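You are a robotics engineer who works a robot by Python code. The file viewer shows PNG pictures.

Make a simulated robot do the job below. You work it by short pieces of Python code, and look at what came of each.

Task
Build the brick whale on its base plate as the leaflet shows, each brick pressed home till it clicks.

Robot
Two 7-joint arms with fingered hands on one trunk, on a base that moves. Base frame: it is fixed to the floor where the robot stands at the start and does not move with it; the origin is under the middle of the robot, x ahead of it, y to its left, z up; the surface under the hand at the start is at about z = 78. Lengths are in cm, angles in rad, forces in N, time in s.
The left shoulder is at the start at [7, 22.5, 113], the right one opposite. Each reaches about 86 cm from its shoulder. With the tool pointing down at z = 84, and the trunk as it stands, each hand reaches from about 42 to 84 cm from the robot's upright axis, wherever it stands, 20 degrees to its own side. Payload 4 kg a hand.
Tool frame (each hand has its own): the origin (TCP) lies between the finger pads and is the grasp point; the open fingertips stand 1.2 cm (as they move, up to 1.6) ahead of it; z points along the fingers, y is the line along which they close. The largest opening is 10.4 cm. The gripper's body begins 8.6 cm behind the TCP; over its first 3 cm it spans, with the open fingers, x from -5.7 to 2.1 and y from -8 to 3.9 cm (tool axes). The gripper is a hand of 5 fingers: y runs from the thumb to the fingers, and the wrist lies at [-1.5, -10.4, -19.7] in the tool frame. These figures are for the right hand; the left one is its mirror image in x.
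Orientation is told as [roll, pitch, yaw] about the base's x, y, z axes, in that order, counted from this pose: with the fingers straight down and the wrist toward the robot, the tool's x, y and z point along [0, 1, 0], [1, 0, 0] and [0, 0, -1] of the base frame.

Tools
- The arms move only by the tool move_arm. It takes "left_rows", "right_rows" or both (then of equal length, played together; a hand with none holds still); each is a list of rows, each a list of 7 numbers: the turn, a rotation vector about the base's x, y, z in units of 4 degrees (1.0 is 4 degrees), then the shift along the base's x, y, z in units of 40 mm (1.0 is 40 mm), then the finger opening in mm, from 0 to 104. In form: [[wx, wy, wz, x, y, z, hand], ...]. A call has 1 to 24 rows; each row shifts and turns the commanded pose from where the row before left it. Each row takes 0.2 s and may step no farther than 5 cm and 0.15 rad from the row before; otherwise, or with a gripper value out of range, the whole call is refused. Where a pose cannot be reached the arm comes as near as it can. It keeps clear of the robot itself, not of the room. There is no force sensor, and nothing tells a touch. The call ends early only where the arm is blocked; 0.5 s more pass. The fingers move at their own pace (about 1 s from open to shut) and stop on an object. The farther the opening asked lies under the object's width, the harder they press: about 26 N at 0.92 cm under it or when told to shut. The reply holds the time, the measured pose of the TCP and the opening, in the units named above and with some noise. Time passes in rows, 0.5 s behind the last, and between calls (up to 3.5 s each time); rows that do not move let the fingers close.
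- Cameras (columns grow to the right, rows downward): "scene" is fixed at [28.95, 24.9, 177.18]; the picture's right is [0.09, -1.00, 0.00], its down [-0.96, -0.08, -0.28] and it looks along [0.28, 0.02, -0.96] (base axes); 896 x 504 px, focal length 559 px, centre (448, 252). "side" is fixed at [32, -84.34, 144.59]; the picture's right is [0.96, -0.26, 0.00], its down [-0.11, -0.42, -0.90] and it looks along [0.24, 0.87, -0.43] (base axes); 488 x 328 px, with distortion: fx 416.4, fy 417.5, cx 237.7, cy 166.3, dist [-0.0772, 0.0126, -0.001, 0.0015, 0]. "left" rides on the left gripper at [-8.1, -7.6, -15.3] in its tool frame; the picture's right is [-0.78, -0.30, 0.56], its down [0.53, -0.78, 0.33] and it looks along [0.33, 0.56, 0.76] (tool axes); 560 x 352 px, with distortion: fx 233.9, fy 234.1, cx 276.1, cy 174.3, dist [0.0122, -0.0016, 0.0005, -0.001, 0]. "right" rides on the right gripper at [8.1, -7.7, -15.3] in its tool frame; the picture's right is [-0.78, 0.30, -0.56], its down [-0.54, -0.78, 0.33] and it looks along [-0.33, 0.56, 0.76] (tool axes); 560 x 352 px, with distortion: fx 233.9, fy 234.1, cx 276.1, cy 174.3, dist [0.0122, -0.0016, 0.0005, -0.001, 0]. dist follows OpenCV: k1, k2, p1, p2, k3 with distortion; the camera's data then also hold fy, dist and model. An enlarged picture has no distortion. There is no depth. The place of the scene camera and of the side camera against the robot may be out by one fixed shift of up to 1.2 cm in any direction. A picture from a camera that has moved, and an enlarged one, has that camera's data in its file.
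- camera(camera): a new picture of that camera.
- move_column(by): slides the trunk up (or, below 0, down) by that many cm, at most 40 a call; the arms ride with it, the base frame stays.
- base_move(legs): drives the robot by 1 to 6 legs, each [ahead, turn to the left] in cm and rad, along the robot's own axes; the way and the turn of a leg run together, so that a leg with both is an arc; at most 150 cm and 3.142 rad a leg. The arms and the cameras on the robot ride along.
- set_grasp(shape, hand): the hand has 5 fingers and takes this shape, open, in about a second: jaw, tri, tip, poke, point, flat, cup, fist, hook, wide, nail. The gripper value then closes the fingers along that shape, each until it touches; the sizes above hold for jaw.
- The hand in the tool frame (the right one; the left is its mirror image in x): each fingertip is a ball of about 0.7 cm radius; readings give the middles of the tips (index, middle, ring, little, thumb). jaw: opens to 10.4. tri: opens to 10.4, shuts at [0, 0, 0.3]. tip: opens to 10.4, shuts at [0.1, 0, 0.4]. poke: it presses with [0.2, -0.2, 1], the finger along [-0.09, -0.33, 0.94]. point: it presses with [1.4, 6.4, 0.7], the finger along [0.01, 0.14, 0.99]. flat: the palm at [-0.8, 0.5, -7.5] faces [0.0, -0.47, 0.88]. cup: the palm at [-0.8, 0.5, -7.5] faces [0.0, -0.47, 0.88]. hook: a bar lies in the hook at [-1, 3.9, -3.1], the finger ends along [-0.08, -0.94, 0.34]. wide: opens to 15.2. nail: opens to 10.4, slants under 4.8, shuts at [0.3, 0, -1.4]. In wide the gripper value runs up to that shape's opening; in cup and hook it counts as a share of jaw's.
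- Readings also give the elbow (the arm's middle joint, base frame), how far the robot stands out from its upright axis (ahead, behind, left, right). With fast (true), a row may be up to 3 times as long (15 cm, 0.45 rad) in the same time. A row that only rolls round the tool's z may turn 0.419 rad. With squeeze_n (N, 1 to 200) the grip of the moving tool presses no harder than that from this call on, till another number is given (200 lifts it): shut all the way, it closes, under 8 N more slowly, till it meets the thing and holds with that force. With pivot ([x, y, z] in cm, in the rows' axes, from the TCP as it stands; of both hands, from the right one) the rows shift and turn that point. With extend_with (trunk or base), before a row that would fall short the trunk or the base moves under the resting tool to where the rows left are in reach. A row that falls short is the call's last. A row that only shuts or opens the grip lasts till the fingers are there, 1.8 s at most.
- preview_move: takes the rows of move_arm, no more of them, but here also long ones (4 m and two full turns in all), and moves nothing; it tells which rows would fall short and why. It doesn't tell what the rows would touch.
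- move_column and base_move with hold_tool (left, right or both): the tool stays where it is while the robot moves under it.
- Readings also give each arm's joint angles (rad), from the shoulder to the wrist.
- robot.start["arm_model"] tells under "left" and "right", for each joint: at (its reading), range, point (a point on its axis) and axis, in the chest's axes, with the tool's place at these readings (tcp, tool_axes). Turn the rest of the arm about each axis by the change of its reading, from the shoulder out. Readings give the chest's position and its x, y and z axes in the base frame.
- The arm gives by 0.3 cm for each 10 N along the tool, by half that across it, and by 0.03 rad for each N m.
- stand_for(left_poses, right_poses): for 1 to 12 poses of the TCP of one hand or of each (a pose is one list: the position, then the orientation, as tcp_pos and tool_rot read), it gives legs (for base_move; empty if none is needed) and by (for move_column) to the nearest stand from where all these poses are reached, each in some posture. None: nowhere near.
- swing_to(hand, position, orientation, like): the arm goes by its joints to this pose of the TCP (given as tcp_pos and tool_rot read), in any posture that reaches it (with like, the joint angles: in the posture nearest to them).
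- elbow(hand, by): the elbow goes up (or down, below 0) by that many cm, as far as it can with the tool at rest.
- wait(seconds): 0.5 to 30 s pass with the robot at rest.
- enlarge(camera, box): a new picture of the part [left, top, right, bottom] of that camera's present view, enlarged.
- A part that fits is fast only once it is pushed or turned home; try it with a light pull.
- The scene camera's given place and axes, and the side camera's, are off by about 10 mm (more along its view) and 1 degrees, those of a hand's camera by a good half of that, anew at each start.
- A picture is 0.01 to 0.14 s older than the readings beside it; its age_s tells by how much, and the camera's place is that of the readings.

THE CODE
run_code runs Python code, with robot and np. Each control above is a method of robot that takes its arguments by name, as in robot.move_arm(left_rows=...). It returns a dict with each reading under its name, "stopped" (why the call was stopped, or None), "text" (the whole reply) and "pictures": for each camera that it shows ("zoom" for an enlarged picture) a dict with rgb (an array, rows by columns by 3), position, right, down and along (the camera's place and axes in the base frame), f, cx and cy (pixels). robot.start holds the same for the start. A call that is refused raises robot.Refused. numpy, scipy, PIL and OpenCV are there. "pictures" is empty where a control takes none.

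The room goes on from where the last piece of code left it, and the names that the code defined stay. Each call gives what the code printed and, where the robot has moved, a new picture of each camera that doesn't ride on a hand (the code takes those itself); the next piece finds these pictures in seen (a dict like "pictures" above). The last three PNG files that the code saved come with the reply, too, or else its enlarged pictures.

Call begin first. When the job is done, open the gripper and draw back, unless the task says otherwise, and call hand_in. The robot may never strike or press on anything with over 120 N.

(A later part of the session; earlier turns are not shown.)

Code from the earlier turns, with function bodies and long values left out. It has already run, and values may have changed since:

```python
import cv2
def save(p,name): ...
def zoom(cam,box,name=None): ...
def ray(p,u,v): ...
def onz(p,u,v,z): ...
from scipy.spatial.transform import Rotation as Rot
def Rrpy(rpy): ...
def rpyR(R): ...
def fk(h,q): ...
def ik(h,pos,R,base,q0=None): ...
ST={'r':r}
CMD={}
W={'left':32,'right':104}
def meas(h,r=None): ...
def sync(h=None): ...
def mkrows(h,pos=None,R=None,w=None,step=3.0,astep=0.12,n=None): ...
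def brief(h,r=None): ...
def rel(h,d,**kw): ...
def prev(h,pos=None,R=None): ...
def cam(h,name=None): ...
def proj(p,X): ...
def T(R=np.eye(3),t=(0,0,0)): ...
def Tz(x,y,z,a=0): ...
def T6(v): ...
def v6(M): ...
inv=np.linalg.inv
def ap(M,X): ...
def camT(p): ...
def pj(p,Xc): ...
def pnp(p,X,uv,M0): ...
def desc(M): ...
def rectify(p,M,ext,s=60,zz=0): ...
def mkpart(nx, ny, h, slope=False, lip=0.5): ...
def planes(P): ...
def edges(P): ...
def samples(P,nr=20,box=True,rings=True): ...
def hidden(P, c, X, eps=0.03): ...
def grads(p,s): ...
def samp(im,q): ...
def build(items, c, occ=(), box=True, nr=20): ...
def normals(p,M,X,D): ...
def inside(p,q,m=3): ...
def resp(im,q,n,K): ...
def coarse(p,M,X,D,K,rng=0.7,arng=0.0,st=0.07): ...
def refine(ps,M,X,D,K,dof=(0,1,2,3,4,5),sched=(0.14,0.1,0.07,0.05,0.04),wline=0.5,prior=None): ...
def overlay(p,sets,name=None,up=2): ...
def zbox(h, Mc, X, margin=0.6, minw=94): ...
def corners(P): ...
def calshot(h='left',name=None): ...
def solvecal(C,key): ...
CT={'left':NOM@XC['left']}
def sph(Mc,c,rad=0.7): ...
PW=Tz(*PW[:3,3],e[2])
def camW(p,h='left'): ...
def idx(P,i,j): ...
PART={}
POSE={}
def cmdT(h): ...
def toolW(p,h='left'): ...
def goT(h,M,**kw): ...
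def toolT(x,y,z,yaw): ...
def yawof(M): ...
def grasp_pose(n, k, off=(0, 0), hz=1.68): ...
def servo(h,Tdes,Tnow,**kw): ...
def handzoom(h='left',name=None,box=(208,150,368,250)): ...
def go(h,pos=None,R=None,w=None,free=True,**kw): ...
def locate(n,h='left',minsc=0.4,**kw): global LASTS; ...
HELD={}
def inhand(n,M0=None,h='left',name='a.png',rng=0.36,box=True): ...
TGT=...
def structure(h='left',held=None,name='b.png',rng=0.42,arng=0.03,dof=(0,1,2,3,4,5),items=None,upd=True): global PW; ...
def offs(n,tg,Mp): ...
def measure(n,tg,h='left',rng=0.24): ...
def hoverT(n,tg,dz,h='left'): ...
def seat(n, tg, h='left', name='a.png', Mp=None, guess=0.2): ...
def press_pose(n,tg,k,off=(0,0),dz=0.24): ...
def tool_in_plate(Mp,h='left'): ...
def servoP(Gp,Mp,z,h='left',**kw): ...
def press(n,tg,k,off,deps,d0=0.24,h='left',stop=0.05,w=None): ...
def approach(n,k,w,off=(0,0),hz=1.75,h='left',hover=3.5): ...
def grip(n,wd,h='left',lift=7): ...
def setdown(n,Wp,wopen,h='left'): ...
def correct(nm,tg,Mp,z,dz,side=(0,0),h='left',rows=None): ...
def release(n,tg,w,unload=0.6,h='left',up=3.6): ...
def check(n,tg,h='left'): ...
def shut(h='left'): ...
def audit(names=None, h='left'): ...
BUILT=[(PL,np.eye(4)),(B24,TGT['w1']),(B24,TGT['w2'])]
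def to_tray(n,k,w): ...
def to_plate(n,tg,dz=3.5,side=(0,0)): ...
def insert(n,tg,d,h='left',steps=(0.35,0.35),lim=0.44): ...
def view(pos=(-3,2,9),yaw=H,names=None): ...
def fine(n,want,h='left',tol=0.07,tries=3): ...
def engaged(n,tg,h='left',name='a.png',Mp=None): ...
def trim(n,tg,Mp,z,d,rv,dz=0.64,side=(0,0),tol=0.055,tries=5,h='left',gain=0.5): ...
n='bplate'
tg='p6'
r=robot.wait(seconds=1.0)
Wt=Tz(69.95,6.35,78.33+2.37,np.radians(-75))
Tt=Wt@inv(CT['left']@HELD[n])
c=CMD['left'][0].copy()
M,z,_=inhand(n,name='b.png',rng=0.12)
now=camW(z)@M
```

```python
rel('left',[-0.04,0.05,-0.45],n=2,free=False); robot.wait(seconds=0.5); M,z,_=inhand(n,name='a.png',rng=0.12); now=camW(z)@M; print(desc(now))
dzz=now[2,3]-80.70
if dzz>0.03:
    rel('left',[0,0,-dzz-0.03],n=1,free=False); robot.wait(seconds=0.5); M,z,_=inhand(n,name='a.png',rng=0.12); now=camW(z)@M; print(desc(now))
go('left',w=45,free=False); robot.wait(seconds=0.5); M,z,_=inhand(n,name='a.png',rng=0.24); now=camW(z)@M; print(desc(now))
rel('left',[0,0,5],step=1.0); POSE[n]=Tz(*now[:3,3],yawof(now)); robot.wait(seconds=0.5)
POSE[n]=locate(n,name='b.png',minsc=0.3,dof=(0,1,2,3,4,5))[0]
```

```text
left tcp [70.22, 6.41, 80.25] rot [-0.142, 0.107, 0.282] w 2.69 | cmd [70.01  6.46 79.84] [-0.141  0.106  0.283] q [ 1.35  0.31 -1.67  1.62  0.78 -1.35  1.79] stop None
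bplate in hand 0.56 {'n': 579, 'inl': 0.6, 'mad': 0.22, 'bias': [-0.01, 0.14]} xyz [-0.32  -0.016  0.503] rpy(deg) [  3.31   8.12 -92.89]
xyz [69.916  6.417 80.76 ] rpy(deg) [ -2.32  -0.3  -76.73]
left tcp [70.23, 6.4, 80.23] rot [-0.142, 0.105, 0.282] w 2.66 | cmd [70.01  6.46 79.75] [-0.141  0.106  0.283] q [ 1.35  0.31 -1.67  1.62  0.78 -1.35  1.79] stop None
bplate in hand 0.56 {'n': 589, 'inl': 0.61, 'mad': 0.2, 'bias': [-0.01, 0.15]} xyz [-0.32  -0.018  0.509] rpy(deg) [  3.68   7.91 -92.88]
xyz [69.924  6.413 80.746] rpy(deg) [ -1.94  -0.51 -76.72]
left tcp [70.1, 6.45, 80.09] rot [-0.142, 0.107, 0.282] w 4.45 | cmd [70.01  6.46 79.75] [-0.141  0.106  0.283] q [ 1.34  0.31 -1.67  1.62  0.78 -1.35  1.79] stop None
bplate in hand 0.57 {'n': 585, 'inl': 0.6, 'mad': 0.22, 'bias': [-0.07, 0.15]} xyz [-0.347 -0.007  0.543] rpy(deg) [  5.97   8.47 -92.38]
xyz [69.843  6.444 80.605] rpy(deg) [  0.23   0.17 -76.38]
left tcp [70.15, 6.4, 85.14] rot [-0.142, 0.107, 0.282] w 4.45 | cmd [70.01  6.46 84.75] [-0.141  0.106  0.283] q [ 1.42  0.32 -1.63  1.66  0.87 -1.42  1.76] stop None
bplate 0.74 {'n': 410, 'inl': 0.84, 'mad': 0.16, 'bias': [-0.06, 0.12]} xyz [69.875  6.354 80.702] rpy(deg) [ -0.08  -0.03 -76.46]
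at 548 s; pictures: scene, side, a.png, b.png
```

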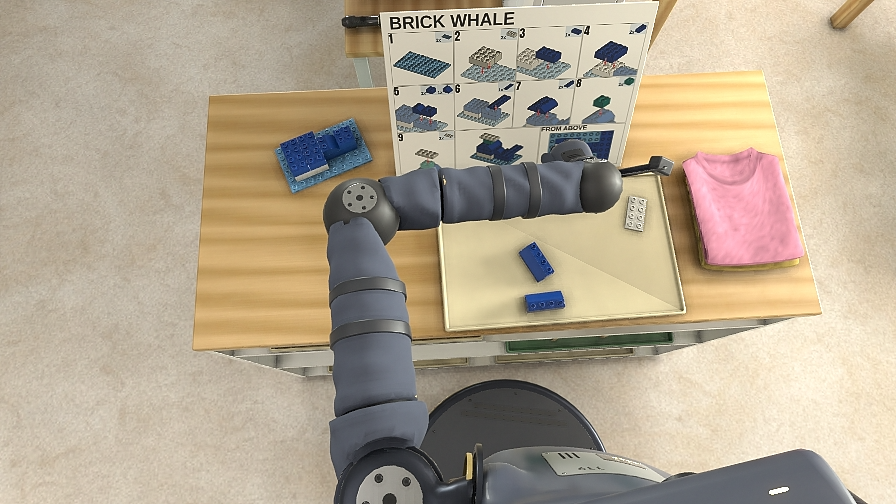

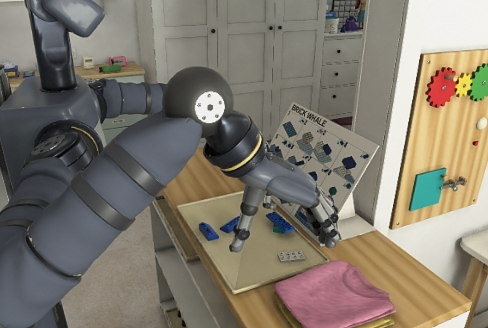

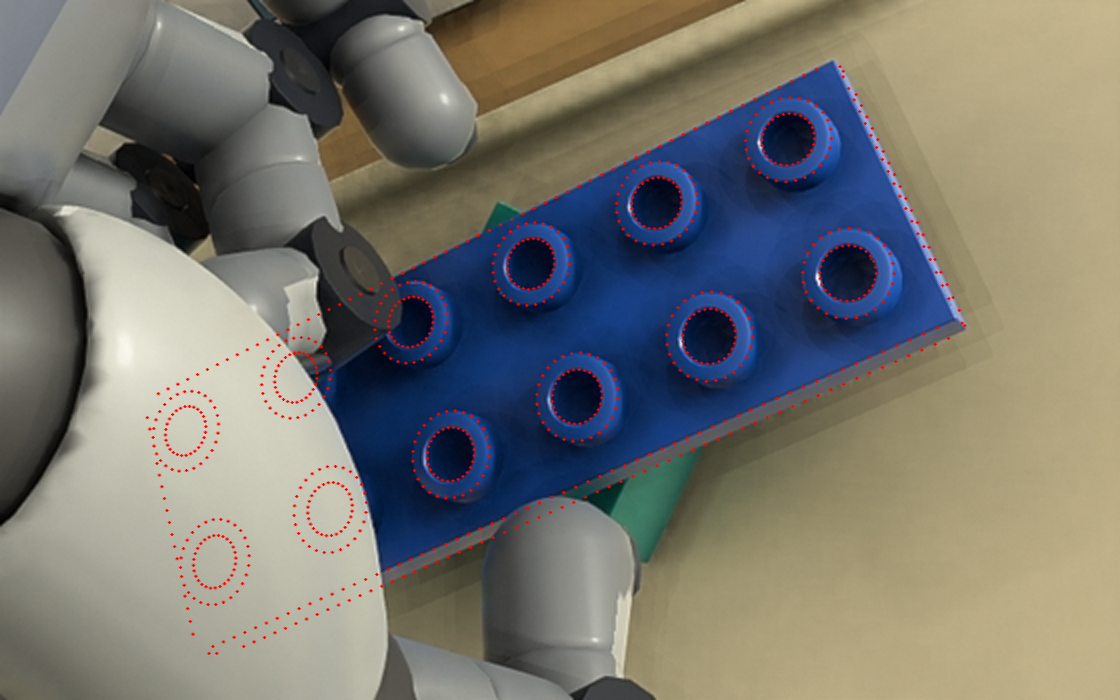

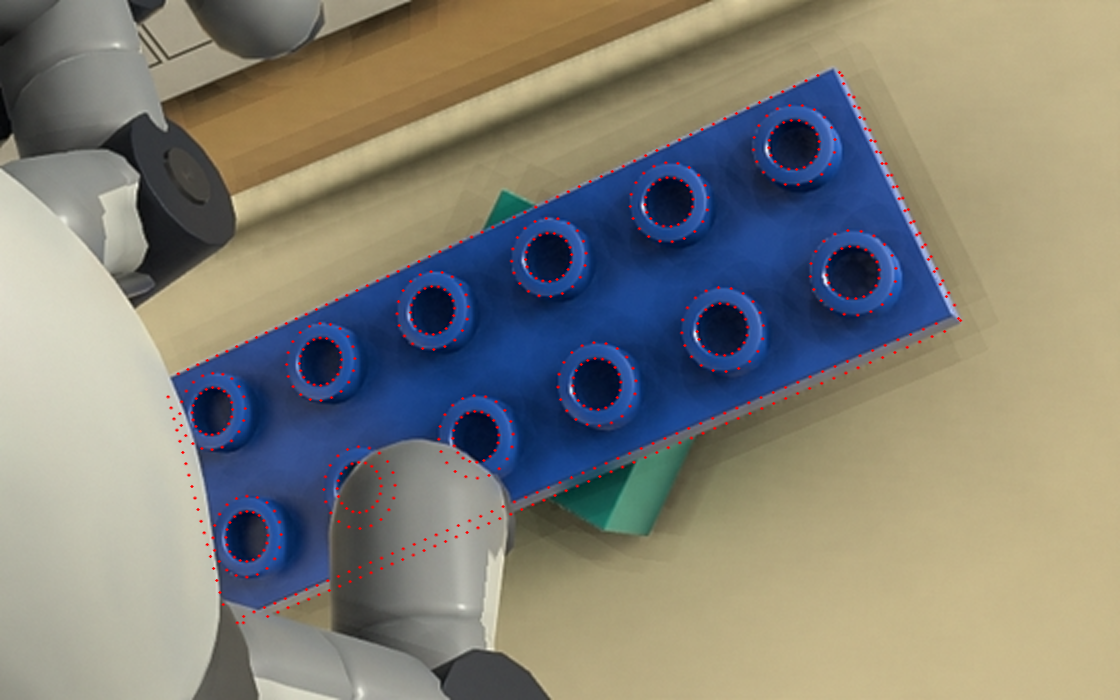

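```python
POSE[n]=Tz(*POSE[n][:3,3],yawof(POSE[n]))
go('left',[64,8,91],0.0,quiet=True)
ST['r']=robot.set_grasp(shape='tri',hand='left'); W['left']=104
r=go('left',[66,8,90],-1.33,w=104,squeeze_n=200); r=robot.wait(seconds=1); print(r['left_fingertips'])
approach(n,0,104,off=(0.05,0.25),hz=2.3,hover=2.5); print(ST['r']['left_fingertips'])
fine(n,(-0.05,-0.25,-1.6),tol=0.09); fine(n,(-0.05,-0.25,-0.70),tol=0.08,tries=3); inhand(n,name='a.png'); brief('left')
```

```text
left tcp [66.19, 8.0, 90.5] rot [0.004, 0.002, -1.327] w 10.23 | cmd [66.  8. 90.] [ 0.    0.   -1.33] q [ 1.51  0.57 -1.58  1.69  1.66 -0.91 -0.26] stop None
[[-0.81, 5.79, 0.35], [0.78, 5.94, 0.42], [2.55, -0.76, -5.51], [3.6, -0.82, -6.25], [0.09, -5.98, 0.04]]
yaw [ 0.     0.    -1.334]
bplate 0.85 {'n': 458, 'inl': 0.93, 'mad': 0.16, 'bias': [0.04, 0.24]} xyz [69.844  6.337 80.761] rpy(deg) [  0.     0.   -76.37]
bplate 0.84 {'n': 451, 'inl': 0.93, 'mad': 0.18, 'bias': [0.06, 0.22]} xyz [69.624  6.302 80.659] rpy(deg) [ -0.     0.   -76.42]
left tcp [70.26, 6.34, 82.96] rot [0.003, 0.002, -1.333] w 10.23 | cmd [69.99  6.39 82.62] [-0.001 -0.003 -1.331] q [ 1.38  0.44 -1.61  1.43  1.67 -0.83 -0.44] stop None
bplate in hand 0.73 {'n': 826, 'inl': 0.87, 'mad': 0.21, 'bias': [0.04, 0.24]} xyz [-0.086 -0.394 -2.262] rpy(deg) [ 0.01 -0.19  0.03]
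[[-0.81, 5.79, 0.35], [0.78, 5.94, 0.42], [2.55, -0.76, -5.51], [3.6, -0.82, -6.25], [0.09, -5.98, 0.04]]
bplate in hand 0.74 {'n': 821, 'inl': 0.87, 'mad': 0.22, 'bias': [0.02, 0.22]} xyz [-0.075 -0.388 -2.274] rpy(deg) [ 0.03 -0.31 -0.01]
bplate in hand 0.68 {'n': 813, 'inl': 0.85, 'mad': 0.22, 'bias': [0.03, 0.26]} xyz [ 0.005 -0.324 -1.676] rpy(deg) [ 0.1  -0.22  0.01]
bplate in hand 0.73 {'n': 815, 'inl': 0.86, 'mad': 0.22, 'bias': [0.03, 0.22]} xyz [ 0.005 -0.325 -1.676] rpy(deg) [ 0.16 -0.24  0.  ]
bplate in hand 0.68 {'n': 758, 'inl': 0.79, 'mad': 0.24, 'bias': [0.03, 0.2]} xyz [-0.106 -0.157 -0.831] rpy(deg) [ 0.2  -0.35 -0.02]
bplate in hand 0.69 {'n': 777, 'inl': 0.81, 'mad': 0.25, 'bias': [0.07, 0.22]} xyz [-0.018 -0.269 -0.704] rpy(deg) [ 0.21 -0.37 -0.02]
bplate in hand 0.69 {'n': 773, 'inl': 0.8, 'mad': 0.24, 'bias': [0.03, 0.22]} xyz [-0.024 -0.272 -0.699] rpy(deg) [ 0.17 -0.33 -0.02]
left tcp [70.14, 6.36, 81.27] rot [0.003, 0.002, -1.333] w 10.23 | cmd [69.88  6.39 81.02] [-0.001 -0.003 -1.331] q [ 1.35  0.44 -1.61  1.42  1.66 -0.81 -0.45] stop None
at 563 s; pictures: scene, side, b.png, a.png
```

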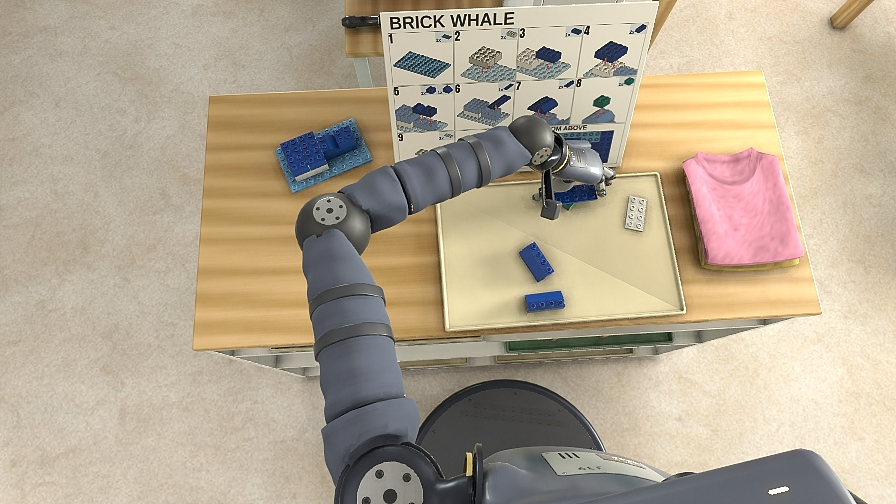

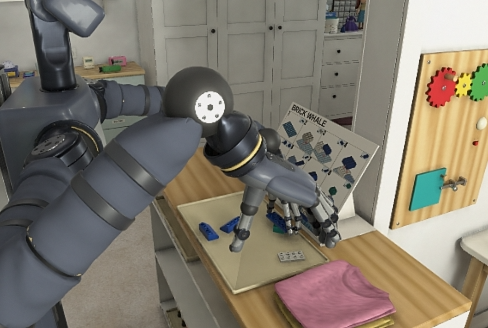

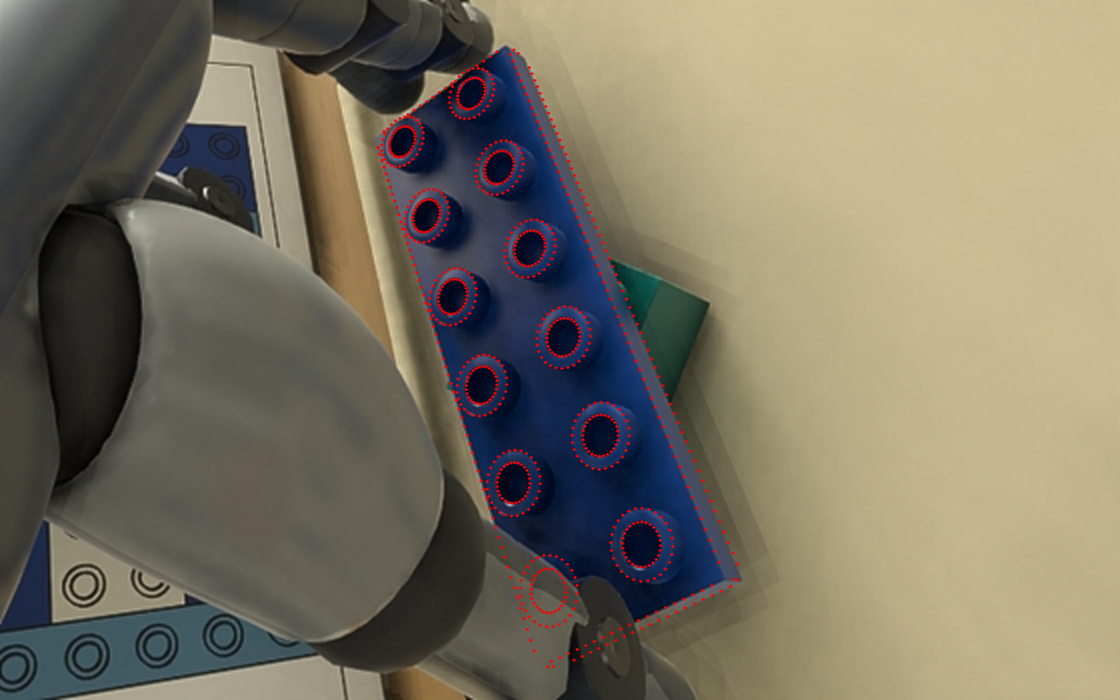

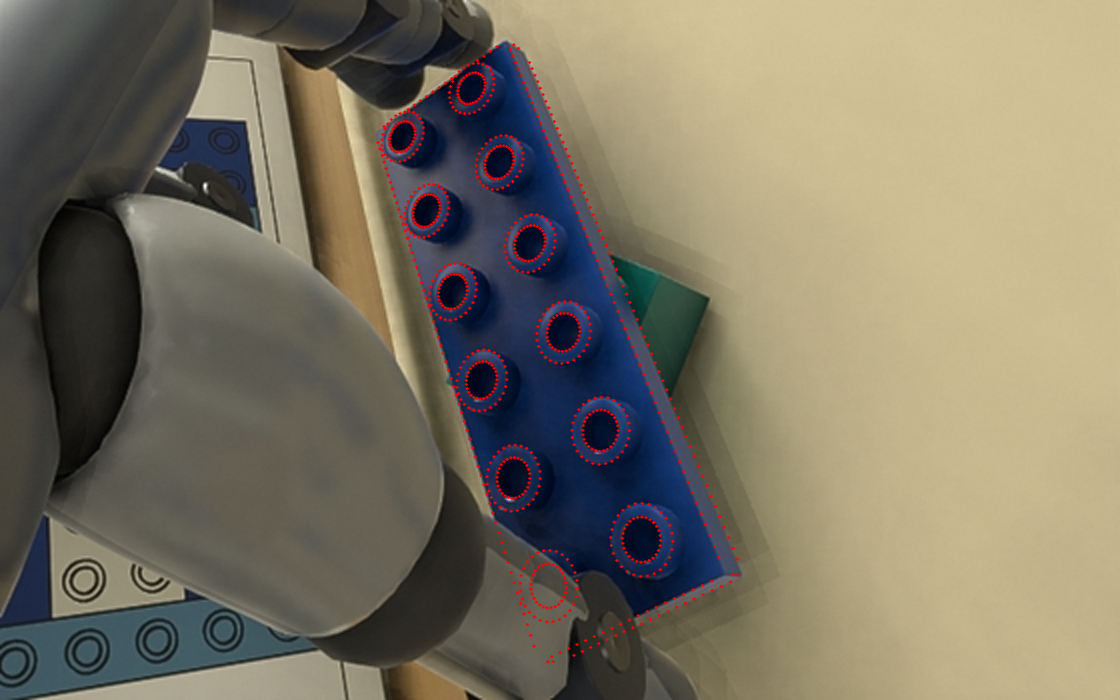

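```python
rel('left',[0,0,-0.1],n=1,quiet=True)
r=go('left',w=84); r=robot.wait(seconds=0.5); print(r['left_fingertips']); M,z,_=inhand(n,name='a.png')
rel('left',[0,0,0.8],step=0.4,quiet=True); robot.wait(seconds=0.5); inhand(n,name='b.png'); robot.wait(seconds=3); inhand(n,name='c.png');
```

```text
left tcp [69.97, 6.31, 81.35] rot [0.003, 0.001, -1.333] w 9.37 | cmd [69.88  6.39 80.92] [-0.001 -0.003 -1.331] q [ 1.35  0.44 -1.61  1.42  1.66 -0.81 -0.45] stop None
[[-0.82, 5.17, 0.52], [0.92, 5.08, 0.4], [2.52, -0.53, -6.44], [3.67, -0.69, -6.89], [0.02, -5.38, 0.31]]
bplate in hand 0.63 {'n': 744, 'inl': 0.76, 'mad': 0.25, 'bias': [0.02, 0.22]} xyz [ 0.003 -0.126 -0.706] rpy(deg) [ 2.68  1.53 -0.66]
bplate in hand 0.64 {'n': 788, 'inl': 0.83, 'mad': 0.21, 'bias': [-0.02, 0.26]} xyz [ 0.002 -0.056 -0.763] rpy(deg) [10.02  1.72 -0.52]
bplate in hand 0.8 {'n': 797, 'inl': 0.84, 'mad': 0.21, 'bias': [-0.03, 0.24]} xyz [-0.009 -0.044 -0.757] rpy(deg) [ 9.97  1.75 -0.34]
at 570 s; pictures: scene, side, a.png, b.png, c.png
```

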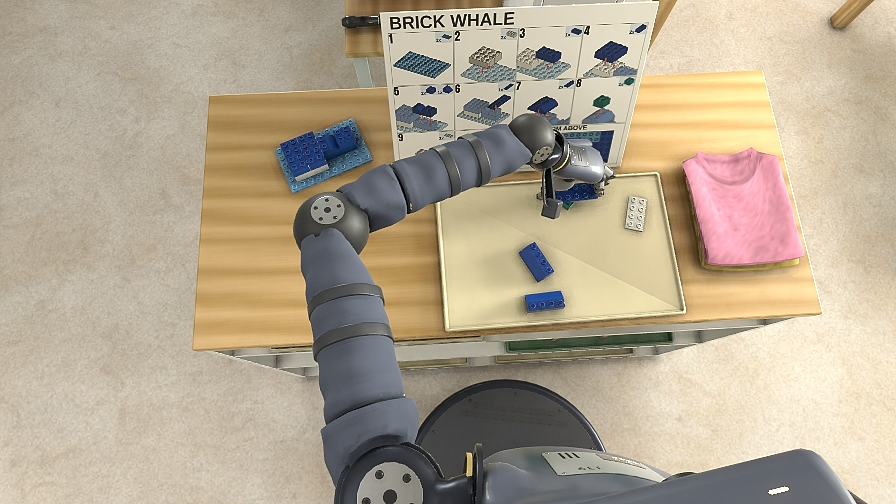

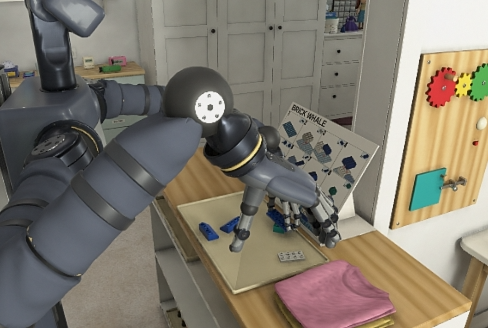

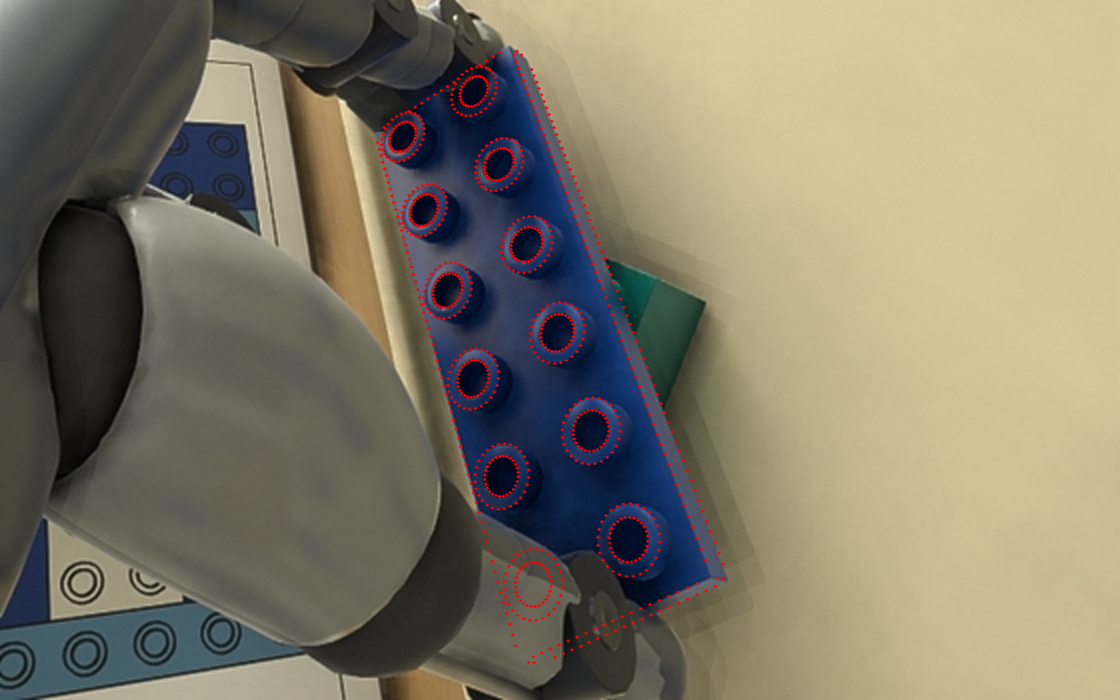

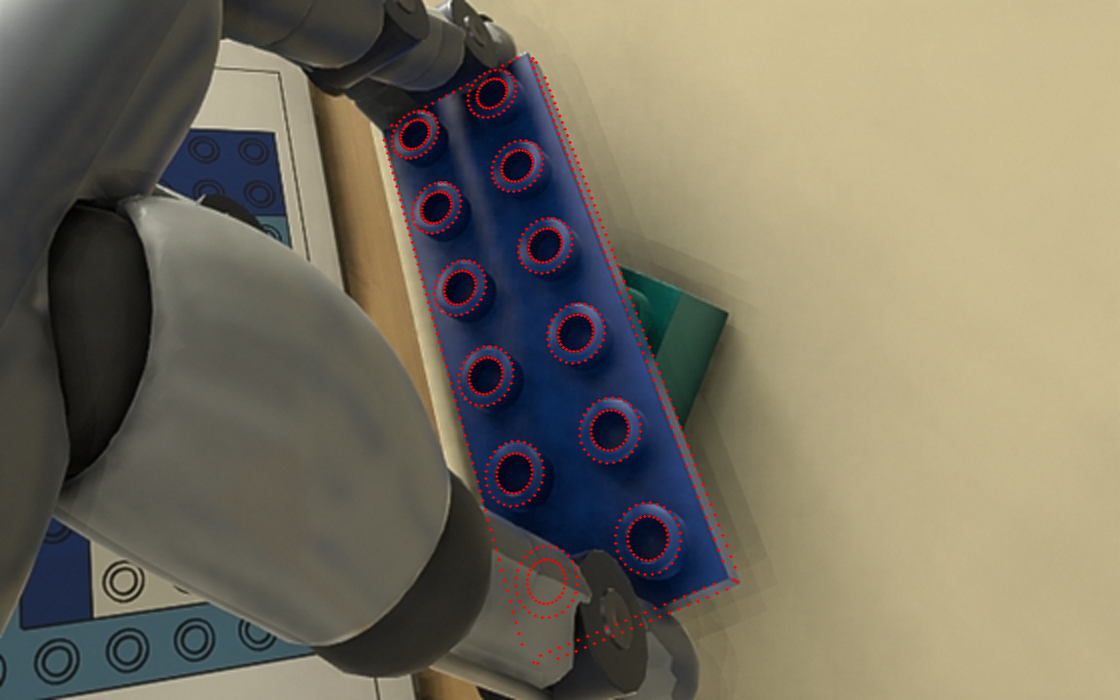

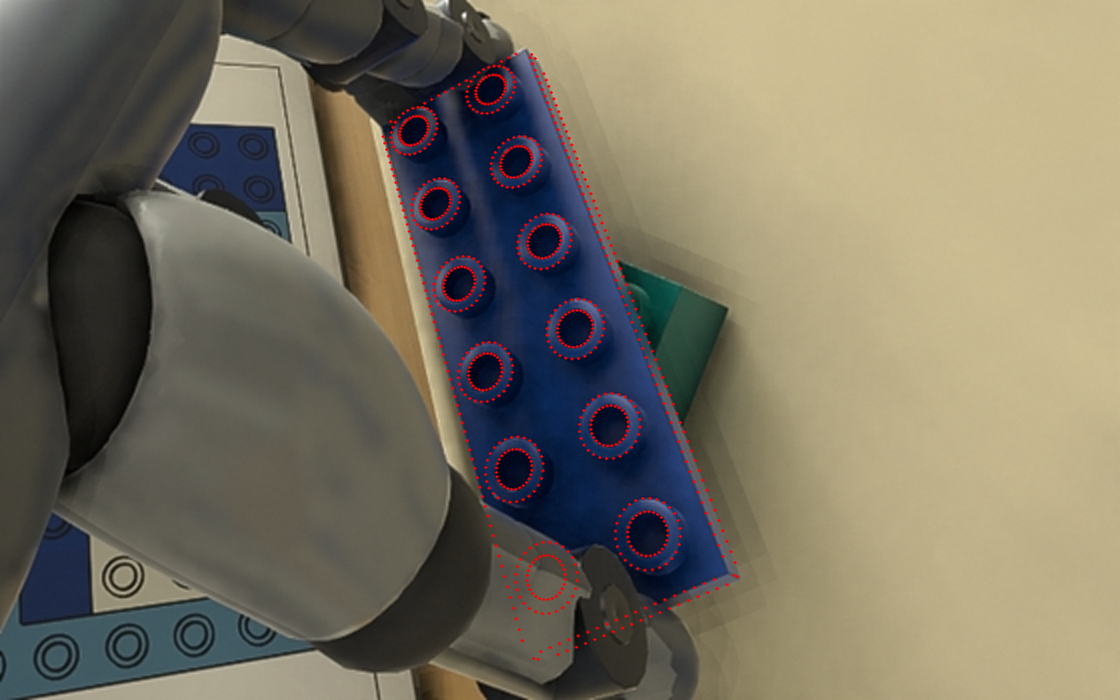

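```python
rel('left',[0,0,4],step=1.0,quiet=True); go('left',[63,16,87],-0.7,step=1.5,astep=0.08,quiet=True); robot.wait(seconds=0.5); inhand(n,name='a.png')
go('left',[62,36,88],0.1,step=2,astep=0.08,quiet=True); robot.wait(seconds=0.5); inhand(n,name='a.png')
Th=PW@Tz(0.2,0,2.5)@TGT[tg]@inv(CT['left']@HELD[n]); print(Th[:3,3],rpyR(Th[:3,:3]))
go('left',[64,46,89],Th[:3,:3],step=2,astep=0.08,quiet=True); goT('left',Tz(0,0,2.5)@Th,step=2,quiet=True); goT('left',Th,step=1.2)
Mp,z,d,rv=measure(n,tg)
```

```text
bplate in hand 0.86 {'n': 819, 'inl': 0.86, 'mad': 0.23, 'bias': [0.02, 0.18]} xyz [-0.004 -0.073 -0.784] rpy(deg) [11.26  1.95 -0.43]
bplate in hand 0.75 {'n': 772, 'inl': 0.79, 'mad': 0.17, 'bias': [0.1, 0.03]} xyz [-0.125  0.052 -0.781] rpy(deg) [14.18  2.5  -0.8 ]
[77.825 46.7   85.725] [-0.248 -0.039  0.552]
left tcp [77.79, 46.9, 86.03] rot [-0.249, -0.038, 0.552] w 9.27 | cmd [77.82 46.7  85.72] [-0.248 -0.039  0.552] q [ 1.44  1.13 -1.65  1.58  0.9  -0.89  1.38] stop None
bplate in hand 0.82 {'n': 757, 'inl': 0.8, 'mad': 0.22, 'bias': [0.02, 0.12]} xyz [-0.14   0.012 -0.764] rpy(deg) [15.39  2.89 -0.85]
structure 0.56 {'n': 337, 'inl': 0.64, 'mad': 0.22, 'bias': [0.04, 0.26]} xyz [74.463 52.315 77.96 ] rpy(deg) [ -0.22  -0.3  -59.8 ]
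  OFFSET (plate axes) cm [ 0.363 -0.     2.757] deg [-0.04  1.42 -0.19]
at 582 s; pictures: scene, side, a.png, b.png
```

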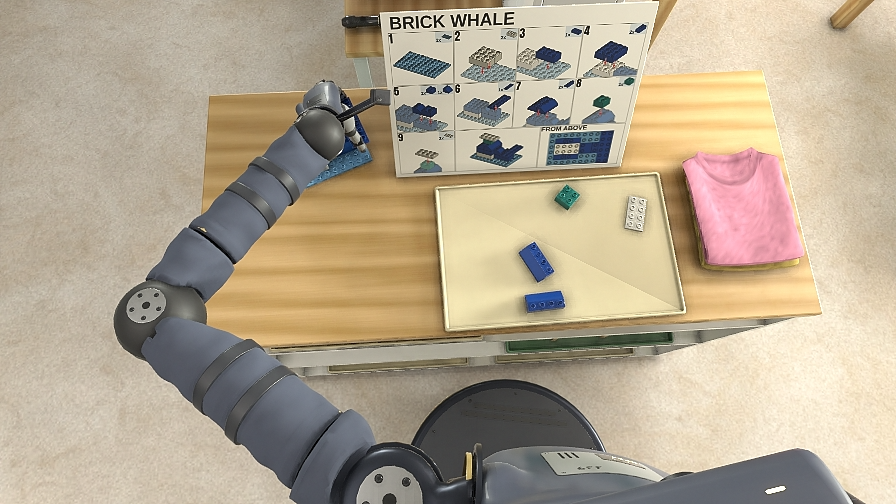

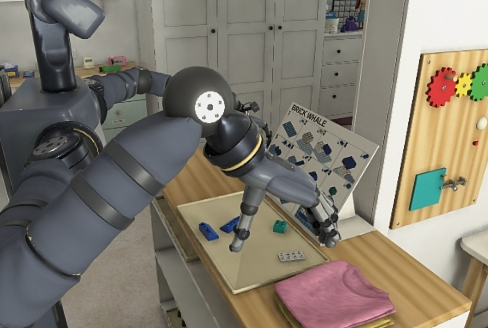

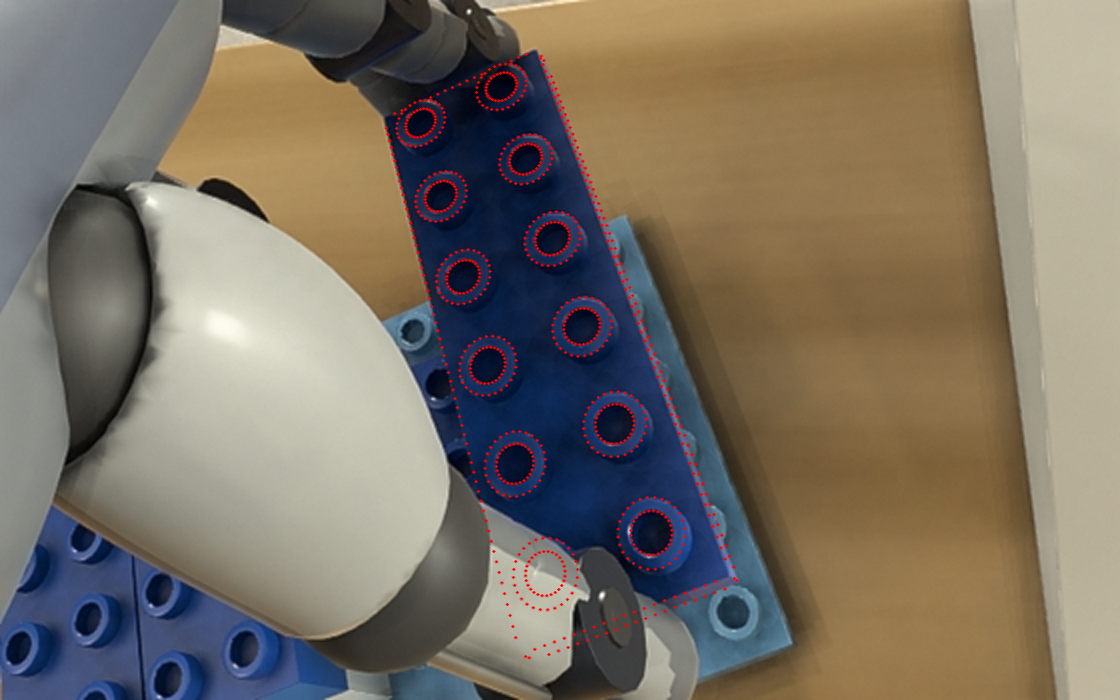

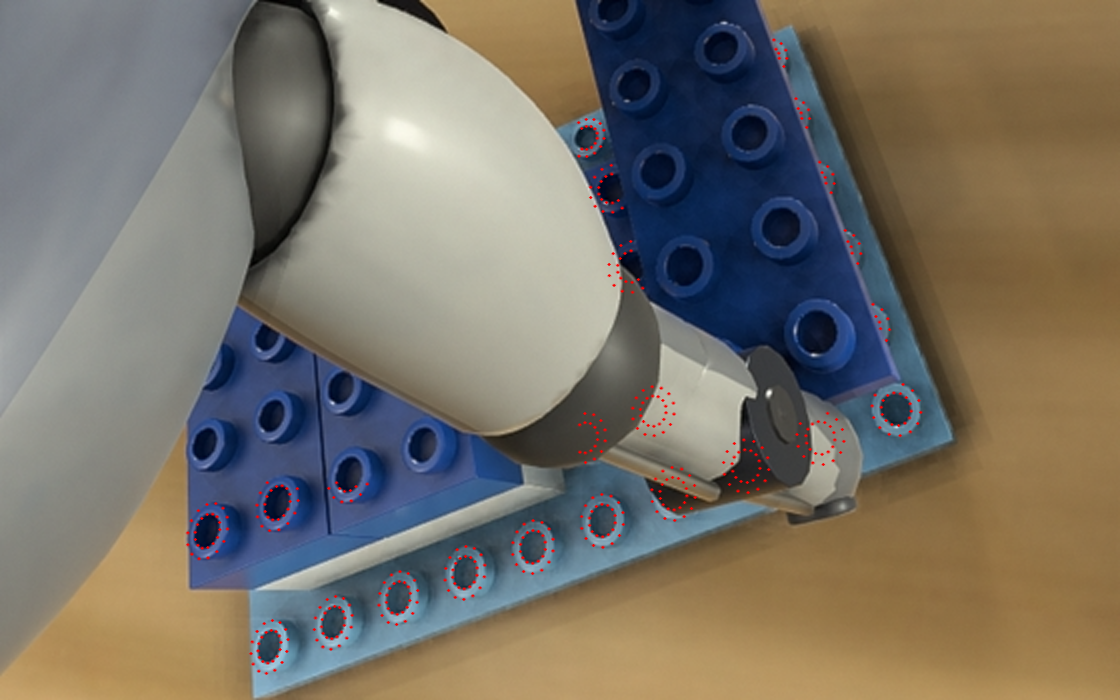

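```python
def structure(h='left',held=None,name='b.png',rng=0.42,arng=0.03,dof=(0,1,2,3,4,5),items=None,upd=True):
    global PW
    items=BUILT if items is None else items
    p=cam(h); M0=inv(camW(p,h))@PW
    occ=[] if held is None else [(PART[held],inv(M0)@HELD[held])]
    X,D,K=build(items,inv(M0)[:3,3],occ=occ,box=False,nr=16)
    q=proj(dict(p,position=camW(p,h)[:3,3]),ap(PW,X))
    from matplotlib.path import Path
    vis=~Path([(0,220),(140,160),(205,125),(225,190),(250,215),(262,255),(262,285),(235,290),(190,262),(140,330),(0,352)]).contains_points(q)
    z=zoom(h,zbox(h,M0,X[vis],0.5)); M0=inv(camW(z,h))@PW; X,D,K=X[vis],D[vis],K[vis]
    M1,s=coarse(z,M0,X,D,K,rng,arng,0.06)
    M2,info=refine(z,M1,X,D,K,dof=dof,sched=(0.18,0.14,0.1,0.07,0.05))
    Wp=camW(z,h)@M2; print('structure',round(float(s),2),info,desc(Wp))
    overlay(z,[(M2,X,(255,0,0))],name)
    if s<0.3 or info['inl']<0.4: raise RuntimeError('poor structure fit')
    if upd and h=='left': PW=Tz(*Wp[:3,3],yawof(Wp))
    return M2,z
try:
    import matplotlib
except Exception as e:
    print(e)
    import sys,types
    class Path:
        def __init__(s,p): s.p=np.array(p,np.float32)
        def contains_points(s,q): return np.array([cv2.pointPolygonTest(s.p,(float(a),float(b)),False)>=0 for a,b in q])
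    m=types.ModuleType('matplotlib'); mp=types.ModuleType('matplotlib.path'); mp.Path=Path; sys.modules['matplotlib']=m; sys.modules['matplotlib.path']=mp
Mp,z=structure(held=n); offs(n,tg,Mp)
correct(n,tg,Mp,z,0.85,(0,0)); Mp,z,d,rv=measure(n,tg)
Mp,z,d,rv=trim(n,tg,Mp,z,d,rv,dz=0.66,side=(-0.02,0.02),tol=0.06,tries=3,gain=0.6)
```

```text
No module named 'matplotlib'
structure 0.62 {'n': 494, 'inl': 0.68, 'mad': 0.22, 'bias': [0.07, 0.23]} xyz [74.466 52.311 77.974] rpy(deg) [ -0.16  -0.27 -59.8 ]
  OFFSET (plate axes) cm [0.355 0.004 2.746] deg [-0.1  1.4 -0.2]
bplate in hand 0.81 {'n': 752, 'inl': 0.8, 'mad': 0.21, 'bias': [0.02, 0.13]} xyz [-0.143 -0.023 -0.761] rpy(deg) [15.64  2.98 -0.37]
structure 0.53 {'n': 452, 'inl': 0.67, 'mad': 0.24, 'bias': [0.06, 0.24]} xyz [74.23  52.366 78.187] rpy(deg) [ -0.18  -0.23 -59.65]
  OFFSET (plate axes) cm [0.108 0.093 1.055] deg [-0.31  0.53  0.75]
bplate in hand 0.82 {'n': 752, 'inl': 0.81, 'mad': 0.2, 'bias': [-0.02, 0.12]} xyz [-0.137 -0.019 -0.772] rpy(deg) [15.7   2.91 -0.39]
structure 0.61 {'n': 430, 'inl': 0.68, 'mad': 0.24, 'bias': [0.04, 0.22]} xyz [74.448 52.254 78.075] rpy(deg) [ -0.26  -0.29 -59.74]
  OFFSET (plate axes) cm [0.045 0.144 0.66 ] deg [-0.27  0.58  0.24]
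bplate in hand 0.83 {'n': 762, 'inl': 0.82, 'mad': 0.22, 'bias': [-0.01, 0.13]} xyz [-0.139 -0.023 -0.768] rpy(deg) [15.64  2.93 -0.38]
structure 0.64 {'n': 460, 'inl': 0.69, 'mad': 0.23, 'bias': [0.08, 0.18]} xyz [74.413 52.34  78.037] rpy(deg) [ -0.09  -0.21 -59.76]
  OFFSET (plate axes) cm [-0.004  0.006  0.658] deg [-0.31  0.49  0.25]
at 586 s; pictures: scene, side, a.png, b.png
```

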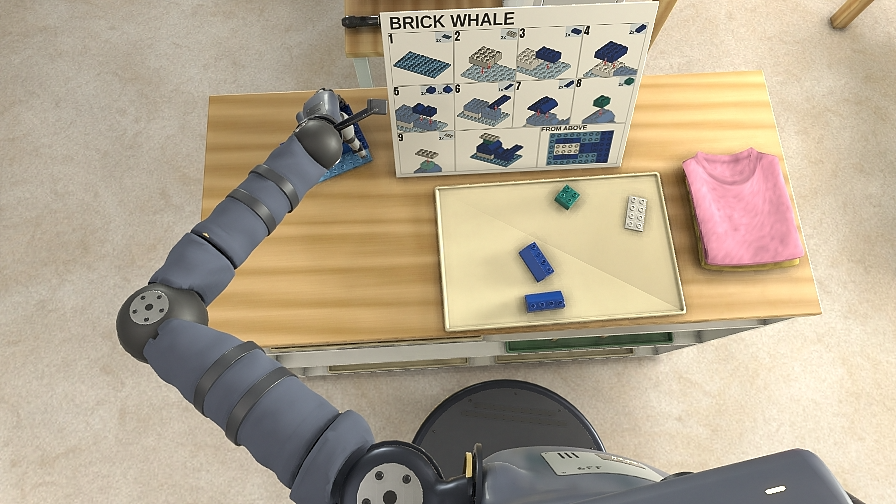

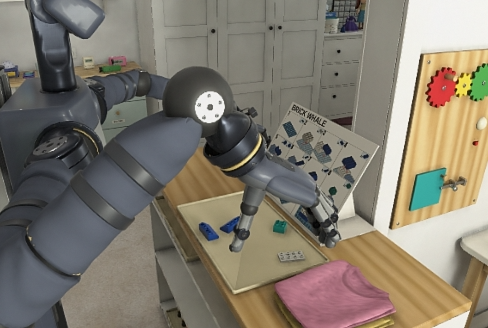

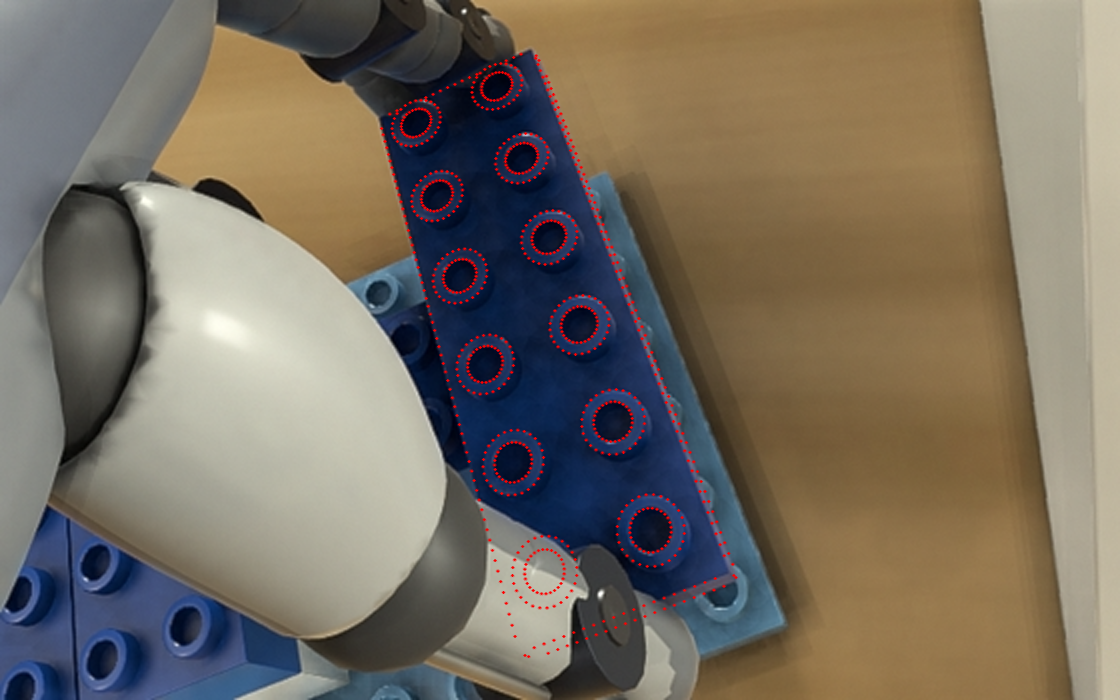

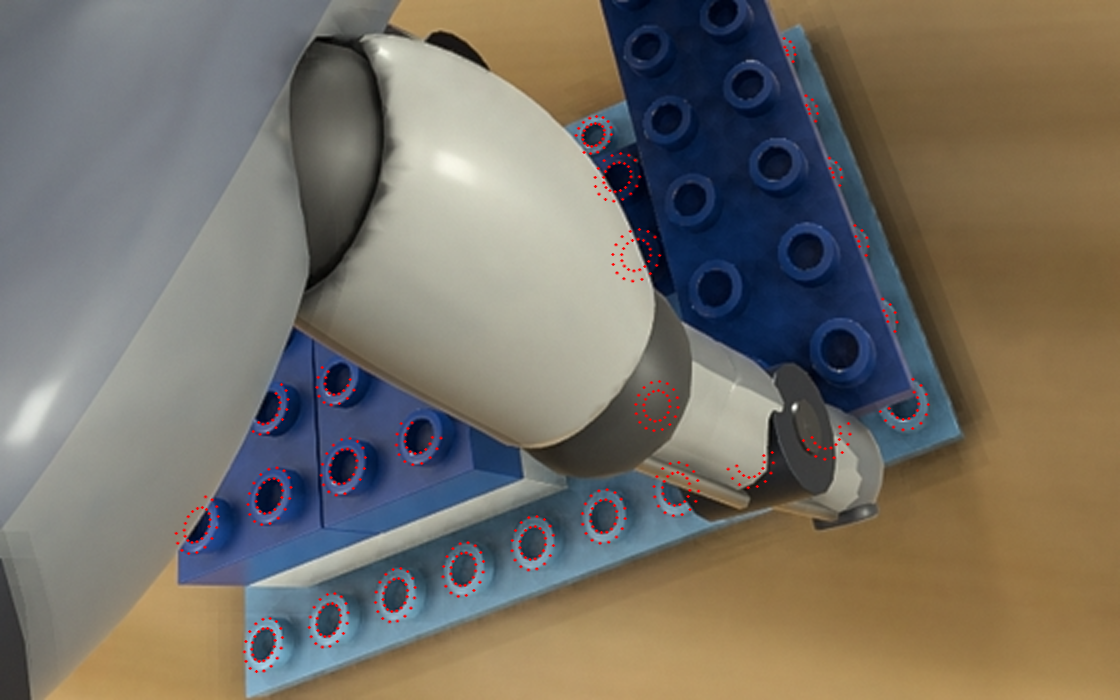

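```python
for s in [0.33,0.2,0.2,0.2,0.2]:
    rel('left',[0,0,-s],n=2,free=False,quiet=True); Mp,z,d,rv=measure(n,tg)
    if d[2]<0.06 or np.abs(rv[:2]).max()>4 or np.abs(d[:2]).max()>0.15: break
```

```text
bplate in hand 0.82 {'n': 757, 'inl': 0.82, 'mad': 0.21, 'bias': [0.01, 0.12]} xyz [-0.135 -0.025 -0.77 ] rpy(deg) [15.91  2.96 -0.4 ]
structure 0.7 {'n': 395, 'inl': 0.7, 'mad': 0.22, 'bias': [0.07, 0.23]} xyz [74.397 52.326 78.041] rpy(deg) [ -0.2   -0.31 -59.97]
  OFFSET (plate axes) cm [0.002 0.002 0.337] deg [-0.27  0.75  0.38]
bplate in hand 0.8 {'n': 807, 'inl': 0.81, 'mad': 0.27, 'bias': [-0.05, 0.12]} xyz [-0.104  0.06  -0.784] rpy(deg) [19.98  3.06 -0.29]
structure 0.67 {'n': 397, 'inl': 0.72, 'mad': 0.2, 'bias': [0.05, 0.19]} xyz [74.367 52.264 78.069] rpy(deg) [ -0.15  -0.37 -59.89]
  OFFSET (plate axes) cm [-0.027  0.033  0.166] deg [-0.37  4.84  0.36]
at 588 s; pictures: scene, side, a.png, b.png
```

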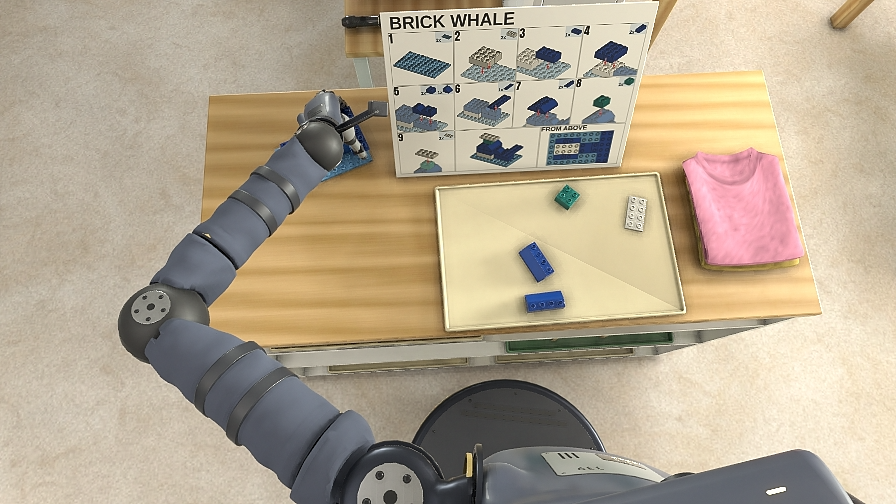

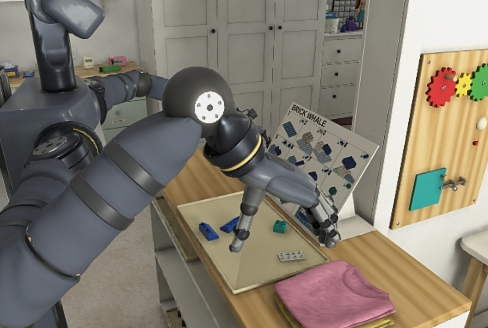

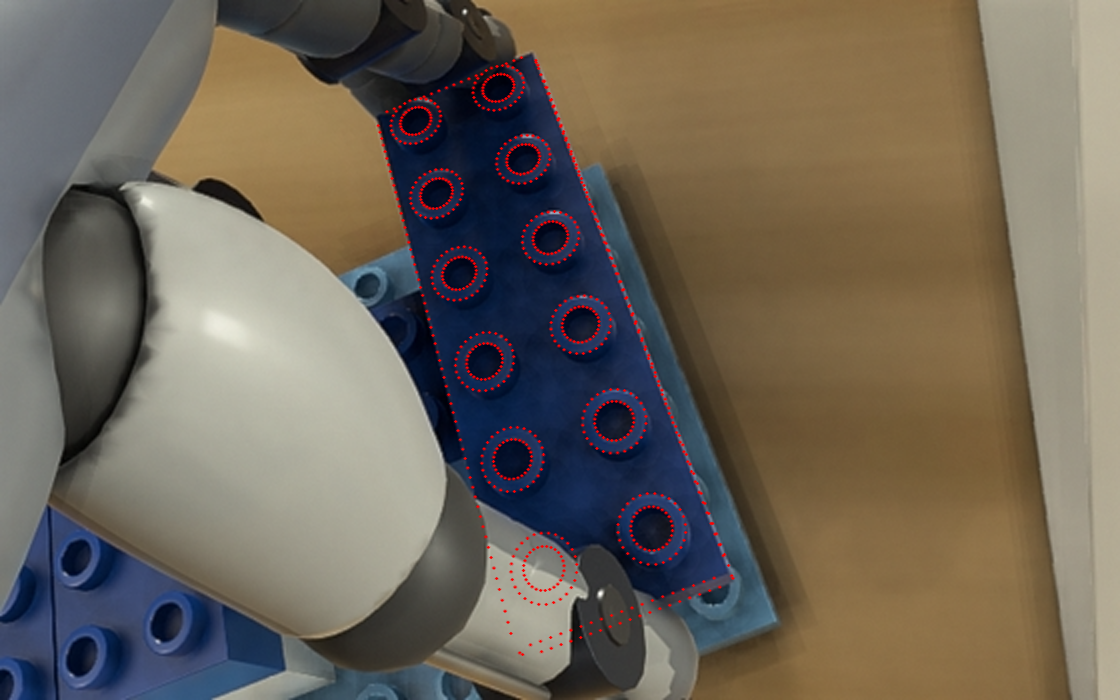

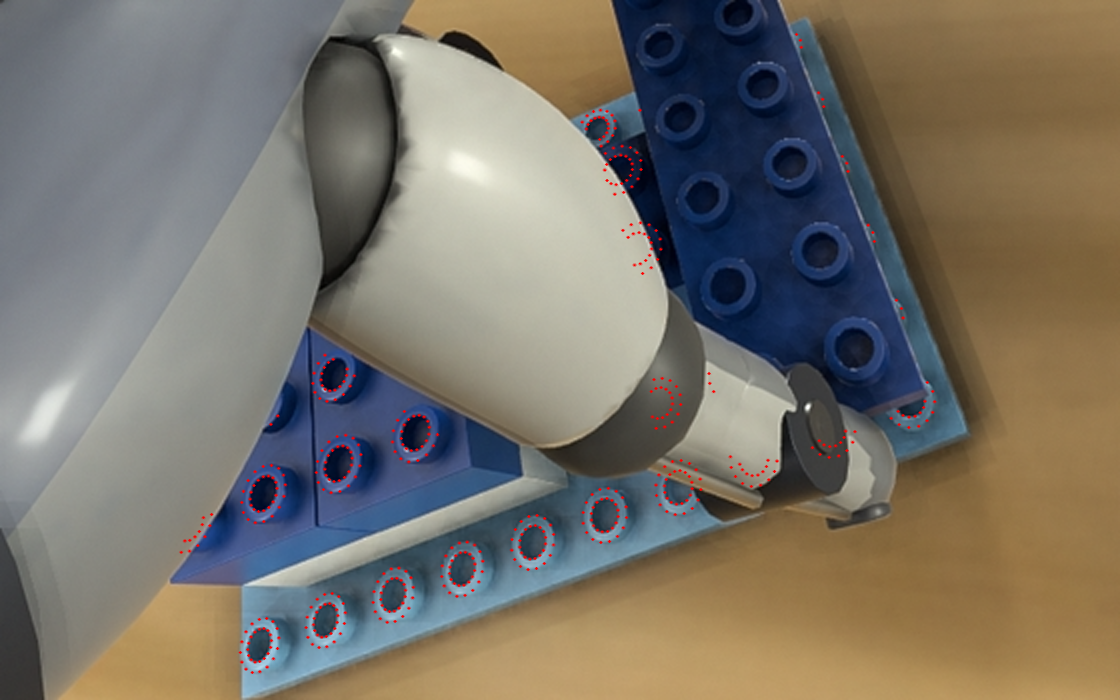

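```python
Cw=camW(z); A=Cw@Mp@Tz(5.6,0,TGT[tg][2,3]+0.24)
Dl=A@T(Rot.from_euler('y',-np.radians(4.5)).as_matrix(),[0,0,-0.03])@inv(A)
goT('left',Dl@cmdT('left'),n=3,free=False); Mp,z,d,rv=measure(n,tg)
```

```text
left tcp [77.67, 47.11, 83.49] rot [-0.351, -0.041, 0.553] w 9.29 | cmd [77.46 47.06 82.99] [-0.356 -0.04   0.554] q [ 1.35  1.16 -1.63  1.57  0.88 -0.72  1.44] stop None
bplate in hand 0.15 {'n': 327, 'inl': 0.23, 'mad': 0.75, 'bias': [-0.04, 0.09]} xyz [-0.2   -0.386 -0.747] rpy(deg) [14.83  4.55  5.33]
structure 0.18 {'n': 177, 'inl': 0.23, 'mad': 0.65, 'bias': [0.11, -0.11]} xyz [74.164 52.429 77.88 ] rpy(deg) [ -0.24  -0.25 -58.96]
Traceback (most recent call last):
  File "code75", line 4, in <module>
    goT('left',Dl@cmdT('left'),n=3,free=False); Mp,z,d,rv=measure(n,tg)
                                                          ~~~~~~~^^^^^^
  File "code23", line 32, in measure
    robot.wait(seconds=0.5); inhand(n,h=h,rng=rng); Mp,z=structure(h,held=n); d,rv=offs(n,tg,Mp); return Mp,z,d,rv
                                                         ~~~~~~~~~^^^^^^^^^^
  File "code73", line 16, in structure
    if s<0.3 or info['inl']<0.4: raise RuntimeError('poor structure fit')
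                                 ^^^^^^^^^^^^^^^^^^^^^^^^^^^^^^^^^^^^^^^^
RuntimeError: poor structure fit
at 590 s; pictures: scene, side, a.png, b.png
```

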